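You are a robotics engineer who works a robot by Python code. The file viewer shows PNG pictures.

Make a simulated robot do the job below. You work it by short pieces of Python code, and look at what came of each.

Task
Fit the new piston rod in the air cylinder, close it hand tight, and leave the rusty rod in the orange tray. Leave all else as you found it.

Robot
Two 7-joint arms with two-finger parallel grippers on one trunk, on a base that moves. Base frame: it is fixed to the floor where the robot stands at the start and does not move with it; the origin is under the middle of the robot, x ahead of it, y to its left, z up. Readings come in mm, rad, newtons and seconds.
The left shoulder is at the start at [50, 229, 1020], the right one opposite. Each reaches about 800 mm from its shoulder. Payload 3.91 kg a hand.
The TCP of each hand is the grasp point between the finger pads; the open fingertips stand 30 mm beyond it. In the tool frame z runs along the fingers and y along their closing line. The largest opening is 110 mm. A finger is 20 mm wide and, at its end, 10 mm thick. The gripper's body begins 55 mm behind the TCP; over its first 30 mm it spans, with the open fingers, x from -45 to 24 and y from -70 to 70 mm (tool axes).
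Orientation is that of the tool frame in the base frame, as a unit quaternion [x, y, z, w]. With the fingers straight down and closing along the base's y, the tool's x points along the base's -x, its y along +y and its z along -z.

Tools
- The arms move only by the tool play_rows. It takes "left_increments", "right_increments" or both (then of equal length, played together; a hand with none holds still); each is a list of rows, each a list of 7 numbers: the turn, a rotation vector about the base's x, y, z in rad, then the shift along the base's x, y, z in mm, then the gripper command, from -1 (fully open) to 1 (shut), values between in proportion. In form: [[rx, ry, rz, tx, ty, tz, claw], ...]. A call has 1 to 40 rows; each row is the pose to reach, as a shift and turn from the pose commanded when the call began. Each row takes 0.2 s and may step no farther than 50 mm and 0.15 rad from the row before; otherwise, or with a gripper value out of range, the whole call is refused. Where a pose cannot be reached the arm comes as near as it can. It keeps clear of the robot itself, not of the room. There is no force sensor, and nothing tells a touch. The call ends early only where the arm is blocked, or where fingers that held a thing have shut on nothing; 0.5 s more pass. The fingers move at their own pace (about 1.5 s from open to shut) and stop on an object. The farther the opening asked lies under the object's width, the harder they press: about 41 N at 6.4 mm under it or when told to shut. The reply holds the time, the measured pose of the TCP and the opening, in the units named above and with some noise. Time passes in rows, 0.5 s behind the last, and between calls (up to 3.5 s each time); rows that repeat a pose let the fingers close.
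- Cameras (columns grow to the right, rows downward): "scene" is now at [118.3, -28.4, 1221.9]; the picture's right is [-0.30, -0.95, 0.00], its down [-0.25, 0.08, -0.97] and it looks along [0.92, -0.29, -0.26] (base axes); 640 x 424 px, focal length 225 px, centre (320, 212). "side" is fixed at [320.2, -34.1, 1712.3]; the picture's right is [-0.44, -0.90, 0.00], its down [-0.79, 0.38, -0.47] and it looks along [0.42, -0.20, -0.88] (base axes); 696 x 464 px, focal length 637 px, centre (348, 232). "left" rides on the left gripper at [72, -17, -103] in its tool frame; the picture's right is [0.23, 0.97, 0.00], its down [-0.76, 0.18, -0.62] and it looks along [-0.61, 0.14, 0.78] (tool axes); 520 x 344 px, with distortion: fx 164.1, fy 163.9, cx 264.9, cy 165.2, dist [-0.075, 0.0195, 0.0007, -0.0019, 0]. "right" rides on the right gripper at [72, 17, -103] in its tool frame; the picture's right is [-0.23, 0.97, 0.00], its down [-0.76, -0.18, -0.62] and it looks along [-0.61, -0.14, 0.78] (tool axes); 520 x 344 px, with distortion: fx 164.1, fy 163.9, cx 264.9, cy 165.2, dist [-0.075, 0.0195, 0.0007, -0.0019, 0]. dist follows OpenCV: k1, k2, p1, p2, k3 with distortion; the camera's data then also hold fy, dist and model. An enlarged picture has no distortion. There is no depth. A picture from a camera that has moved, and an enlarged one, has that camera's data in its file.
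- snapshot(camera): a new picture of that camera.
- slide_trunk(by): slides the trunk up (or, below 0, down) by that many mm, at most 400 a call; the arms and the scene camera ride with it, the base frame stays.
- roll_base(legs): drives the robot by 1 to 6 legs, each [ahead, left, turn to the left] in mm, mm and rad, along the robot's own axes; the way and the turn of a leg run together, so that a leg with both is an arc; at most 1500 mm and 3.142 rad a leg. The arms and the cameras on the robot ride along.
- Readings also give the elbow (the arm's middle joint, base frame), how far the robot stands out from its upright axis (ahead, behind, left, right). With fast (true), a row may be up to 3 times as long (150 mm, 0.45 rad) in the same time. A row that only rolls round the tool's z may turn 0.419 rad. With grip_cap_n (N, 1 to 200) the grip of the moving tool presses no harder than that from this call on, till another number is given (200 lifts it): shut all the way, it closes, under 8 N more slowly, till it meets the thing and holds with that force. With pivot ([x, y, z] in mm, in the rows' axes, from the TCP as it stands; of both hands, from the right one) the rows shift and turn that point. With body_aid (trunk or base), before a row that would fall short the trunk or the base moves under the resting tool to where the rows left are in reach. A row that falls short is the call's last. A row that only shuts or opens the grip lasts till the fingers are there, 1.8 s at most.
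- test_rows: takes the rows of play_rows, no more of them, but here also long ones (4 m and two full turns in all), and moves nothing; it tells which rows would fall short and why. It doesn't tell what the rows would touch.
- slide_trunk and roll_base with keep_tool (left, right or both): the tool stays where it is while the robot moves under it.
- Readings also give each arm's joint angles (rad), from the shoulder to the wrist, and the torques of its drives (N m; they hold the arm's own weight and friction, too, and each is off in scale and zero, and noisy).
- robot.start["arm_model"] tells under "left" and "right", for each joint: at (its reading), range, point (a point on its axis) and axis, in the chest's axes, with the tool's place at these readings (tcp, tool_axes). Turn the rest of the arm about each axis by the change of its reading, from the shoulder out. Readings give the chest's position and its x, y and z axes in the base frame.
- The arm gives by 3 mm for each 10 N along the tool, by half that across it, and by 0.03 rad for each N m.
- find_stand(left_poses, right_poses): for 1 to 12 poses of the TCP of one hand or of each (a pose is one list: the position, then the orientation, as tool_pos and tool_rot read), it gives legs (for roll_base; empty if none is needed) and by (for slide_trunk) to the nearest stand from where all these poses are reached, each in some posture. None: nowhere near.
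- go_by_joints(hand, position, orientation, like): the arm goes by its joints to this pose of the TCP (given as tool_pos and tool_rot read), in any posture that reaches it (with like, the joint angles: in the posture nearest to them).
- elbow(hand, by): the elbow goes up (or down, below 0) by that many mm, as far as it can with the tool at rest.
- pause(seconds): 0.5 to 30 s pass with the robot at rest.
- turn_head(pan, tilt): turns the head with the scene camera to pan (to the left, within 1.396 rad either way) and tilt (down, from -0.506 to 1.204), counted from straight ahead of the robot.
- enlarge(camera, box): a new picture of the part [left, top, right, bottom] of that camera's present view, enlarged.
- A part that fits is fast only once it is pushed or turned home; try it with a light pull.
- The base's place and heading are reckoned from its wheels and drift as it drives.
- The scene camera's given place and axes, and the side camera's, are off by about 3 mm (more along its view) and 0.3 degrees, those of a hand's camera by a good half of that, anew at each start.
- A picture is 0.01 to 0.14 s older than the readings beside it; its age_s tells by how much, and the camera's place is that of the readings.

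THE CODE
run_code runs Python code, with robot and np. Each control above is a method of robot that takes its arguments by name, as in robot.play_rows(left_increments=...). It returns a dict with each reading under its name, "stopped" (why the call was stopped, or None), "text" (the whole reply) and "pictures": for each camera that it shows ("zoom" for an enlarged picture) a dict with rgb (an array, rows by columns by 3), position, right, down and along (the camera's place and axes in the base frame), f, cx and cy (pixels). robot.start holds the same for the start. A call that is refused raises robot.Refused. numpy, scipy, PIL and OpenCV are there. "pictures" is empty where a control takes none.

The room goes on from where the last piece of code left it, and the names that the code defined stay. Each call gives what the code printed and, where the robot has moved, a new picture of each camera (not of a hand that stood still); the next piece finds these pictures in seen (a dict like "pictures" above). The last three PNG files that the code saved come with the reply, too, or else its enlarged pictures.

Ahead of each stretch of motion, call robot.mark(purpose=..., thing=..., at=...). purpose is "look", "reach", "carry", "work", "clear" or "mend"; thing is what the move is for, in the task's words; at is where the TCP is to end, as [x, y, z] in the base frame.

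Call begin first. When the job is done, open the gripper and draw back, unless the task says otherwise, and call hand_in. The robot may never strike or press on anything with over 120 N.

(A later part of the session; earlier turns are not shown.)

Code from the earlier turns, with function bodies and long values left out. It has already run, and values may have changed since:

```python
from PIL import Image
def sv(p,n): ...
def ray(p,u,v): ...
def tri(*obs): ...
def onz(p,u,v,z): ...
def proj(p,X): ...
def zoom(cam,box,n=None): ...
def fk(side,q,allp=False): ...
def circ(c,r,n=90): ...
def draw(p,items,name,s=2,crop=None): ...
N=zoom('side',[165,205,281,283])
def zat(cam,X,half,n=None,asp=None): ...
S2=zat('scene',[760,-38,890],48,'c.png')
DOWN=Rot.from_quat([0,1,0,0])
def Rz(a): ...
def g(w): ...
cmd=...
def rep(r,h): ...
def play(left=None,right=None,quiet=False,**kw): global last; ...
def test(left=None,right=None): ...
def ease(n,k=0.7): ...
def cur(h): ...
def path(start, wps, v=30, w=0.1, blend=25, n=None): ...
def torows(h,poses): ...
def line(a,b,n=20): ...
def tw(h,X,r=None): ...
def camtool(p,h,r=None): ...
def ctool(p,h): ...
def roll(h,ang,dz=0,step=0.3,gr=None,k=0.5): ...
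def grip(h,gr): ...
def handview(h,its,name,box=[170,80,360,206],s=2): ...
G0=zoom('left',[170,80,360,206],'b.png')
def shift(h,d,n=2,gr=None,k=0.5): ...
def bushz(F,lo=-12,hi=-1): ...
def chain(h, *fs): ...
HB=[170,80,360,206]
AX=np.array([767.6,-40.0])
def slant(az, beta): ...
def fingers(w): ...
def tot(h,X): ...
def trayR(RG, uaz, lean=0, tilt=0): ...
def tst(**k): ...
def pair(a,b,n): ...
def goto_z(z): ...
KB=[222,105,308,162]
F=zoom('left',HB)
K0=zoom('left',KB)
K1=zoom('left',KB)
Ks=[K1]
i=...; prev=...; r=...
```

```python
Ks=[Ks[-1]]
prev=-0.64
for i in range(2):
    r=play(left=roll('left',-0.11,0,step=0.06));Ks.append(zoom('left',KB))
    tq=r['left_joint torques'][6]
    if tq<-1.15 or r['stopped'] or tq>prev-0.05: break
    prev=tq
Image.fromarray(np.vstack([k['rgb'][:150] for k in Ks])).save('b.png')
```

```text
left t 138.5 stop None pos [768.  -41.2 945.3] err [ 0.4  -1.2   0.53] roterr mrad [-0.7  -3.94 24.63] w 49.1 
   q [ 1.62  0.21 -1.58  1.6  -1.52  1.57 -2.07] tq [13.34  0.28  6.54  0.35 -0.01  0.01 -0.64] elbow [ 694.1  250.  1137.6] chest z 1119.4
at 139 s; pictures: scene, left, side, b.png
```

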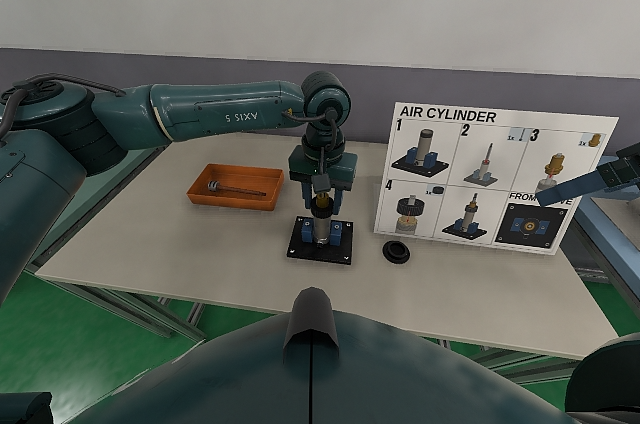

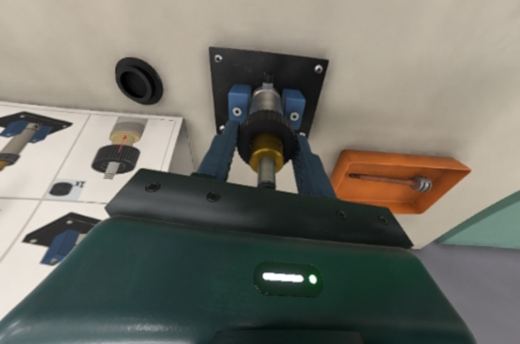

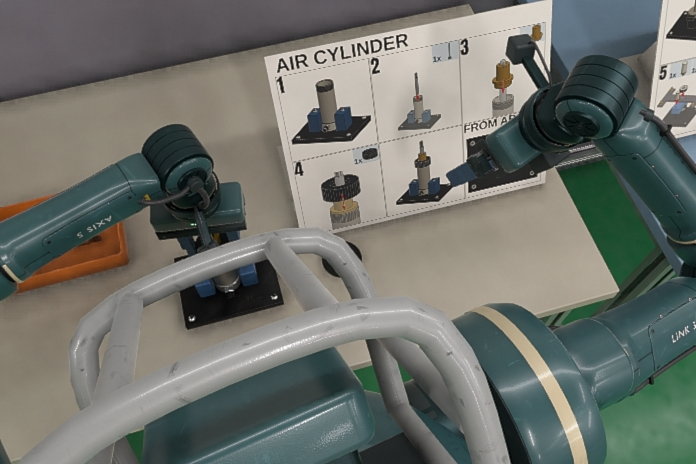

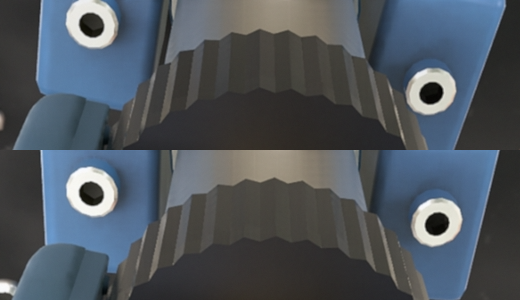

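```python
Sa=zoom('scene',[290,185,354,227]);Ks=[Ks[-1]]
r=play(left=roll('left',-0.2,0,step=0.06));Ks.append(zoom('left',KB))
Sb=zoom('scene',[290,185,354,227])
Image.fromarray(np.vstack([k['rgb'][:150] for k in Ks])).save('b.png')
Image.fromarray(np.clip(np.vstack([k['rgb'][150:380] for k in (Sa,Sb)]).astype(float)*2,0,255).astype(np.uint8)).save('a.png')
```

```text
left t 139.7 stop None pos [768.2 -41.2 945.3] err [ 0.6  -1.2   0.53] roterr mrad [-3.01 -3.31 15.92] w 48.5 
   q [ 1.62  0.21 -1.58  1.6  -1.53  1.57 -2.28] tq [13.45 -0.29  6.56 -0.38 -0.1   0.01 -0.54] elbow [ 695.5  253.1 1135.8] chest z 1119.4
at 140 s; pictures: scene, left, side, b.png, a.png
```

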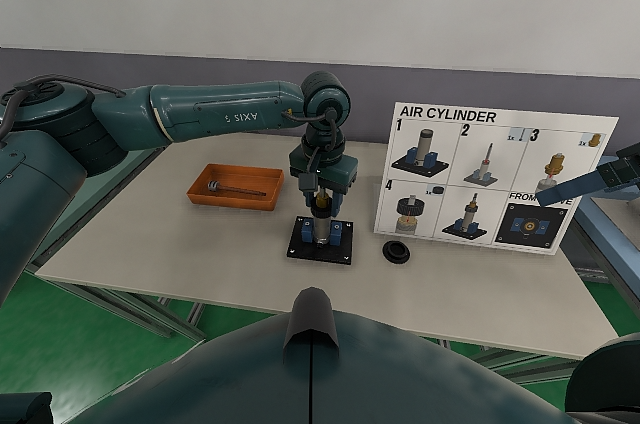

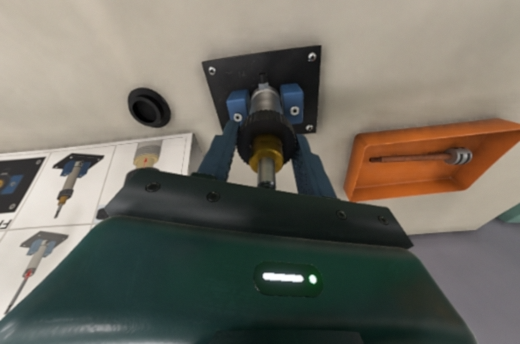

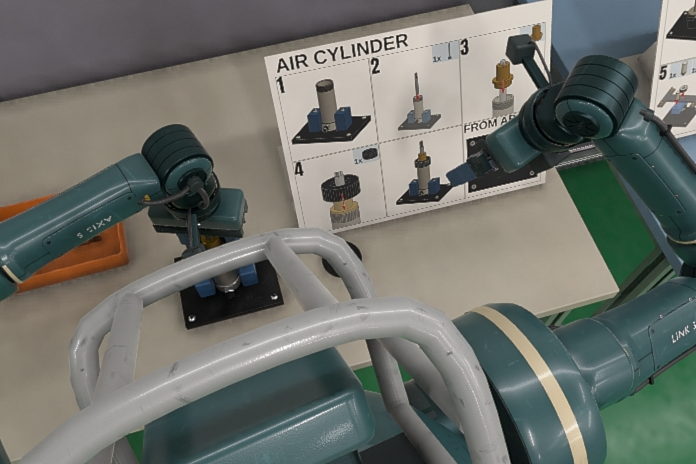

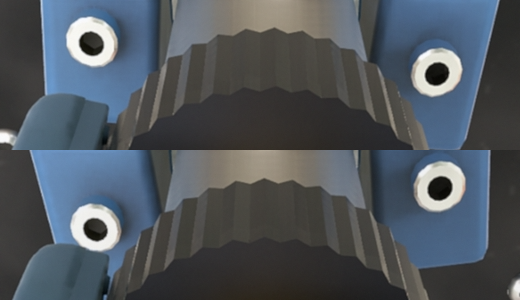

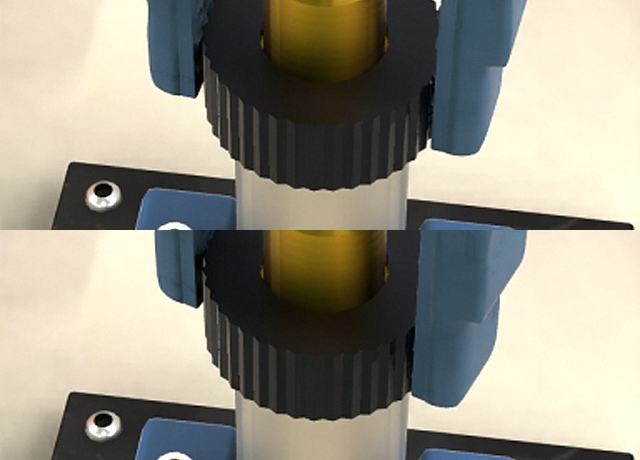

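```python
r=play(left=shift('left',[0,0,3.5],n=2))
if r['left_tool_pos'][2]<947:
    robot.mark(purpose='clear',thing='cap nut of the air cylinder',at=[700,130,1075])
    r=play(left=chain('left',lambda:grip('left',g(70)),lambda:path(cur('left'),[([*AX,1055],None,-1.),([700,130,1075],Rz(0)*DOWN,-1.)],v=24,blend=22)))
    Sf=zat('scene',[760,-38,890],48);pair(S2,Sf,'a.png')
    Df=zoom('side',[165,205,281,283]);pair(N,Df,'b.png')
    zoom('scene',[170,130,450,315],'c.png')
```

```text
left t 140.2 stop None pos [768.2 -41.3 945.3] err [ 0.6  -1.3  -2.97] roterr mrad [-3.01 -3.31 13.46] w 48.4 
   q [ 1.62  0.21 -1.58  1.6  -1.52  1.57 -2.28] tq [16.84  0.78  8.72 -0.11  0.    0.16 -0.46] elbow [ 695.5  253.1 1135.8] chest z 1119.2
left t 143.8 stop None pos [ 698.1  128.8 1075.3] err [-1.9 -1.2  0.3] roterr mrad [-2. -4.  2.] w 109.8 
   q [ 1.87  0.77 -1.41  2.05 -1.2   1.79 -1.8 ] tq [10.98 -0.99  5.27 -2.3  -0.01  0.04  0.13] elbow [ 615.4  408.6 1191.9] chest z 1119.4
at 144 s; pictures: scene, left, side, a.png, b.png, c.png
```

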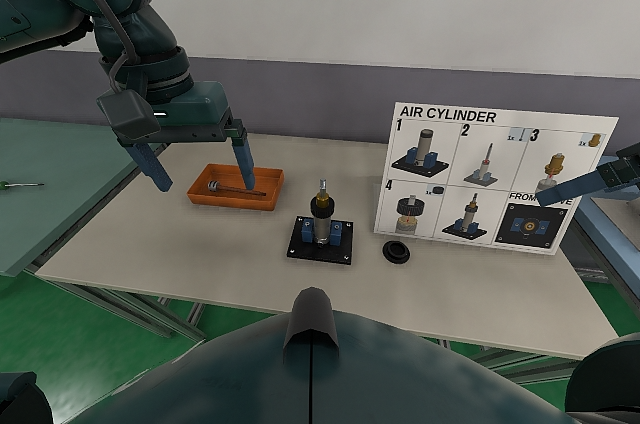

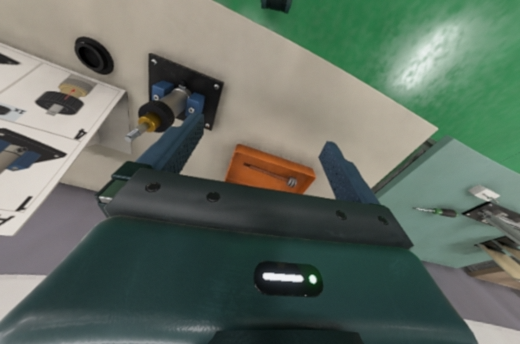

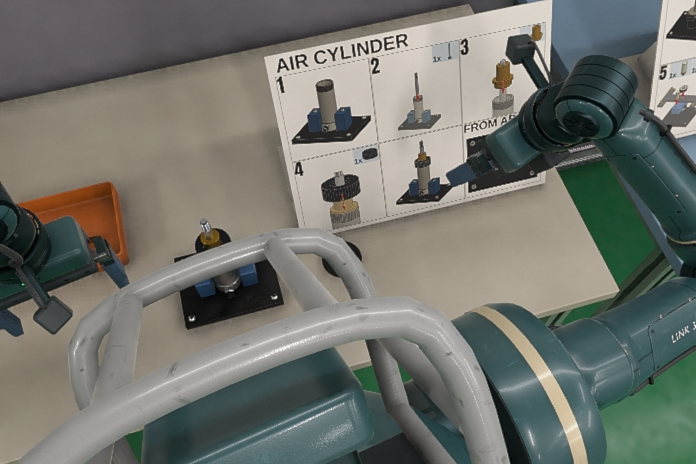

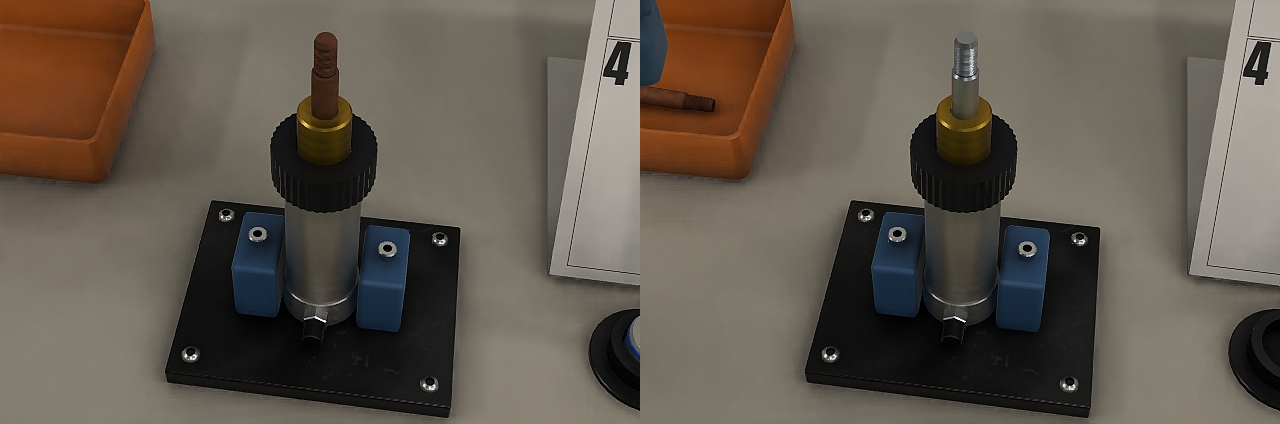

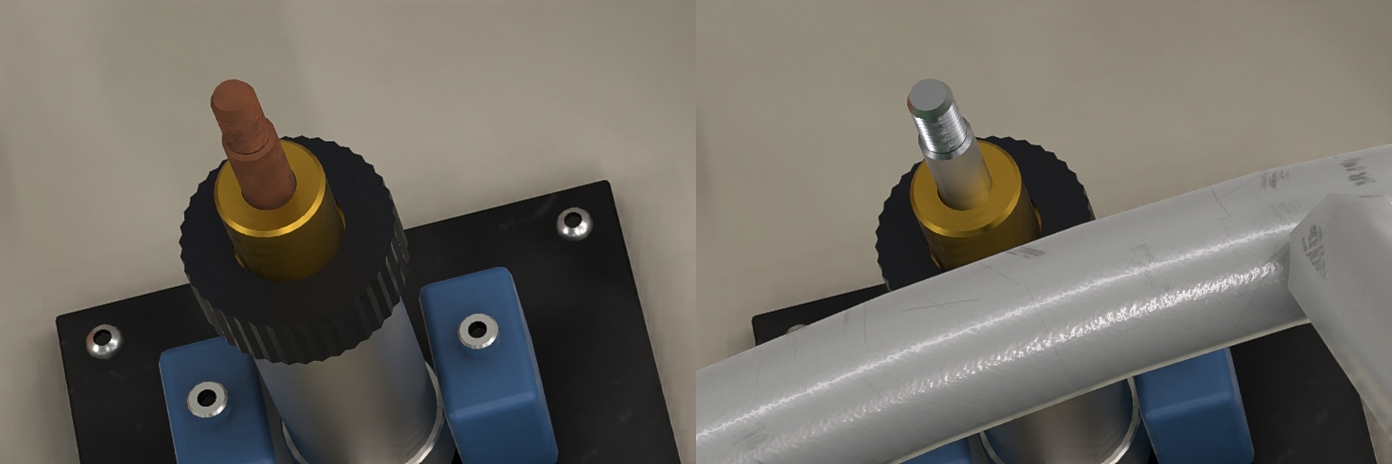

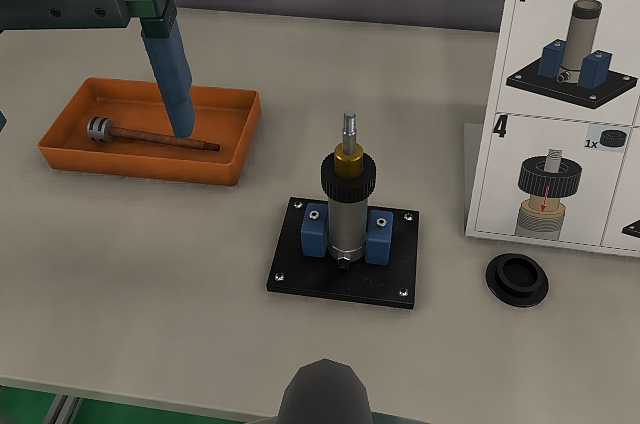

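Request:
hand_in()

```text
Handed in.
```

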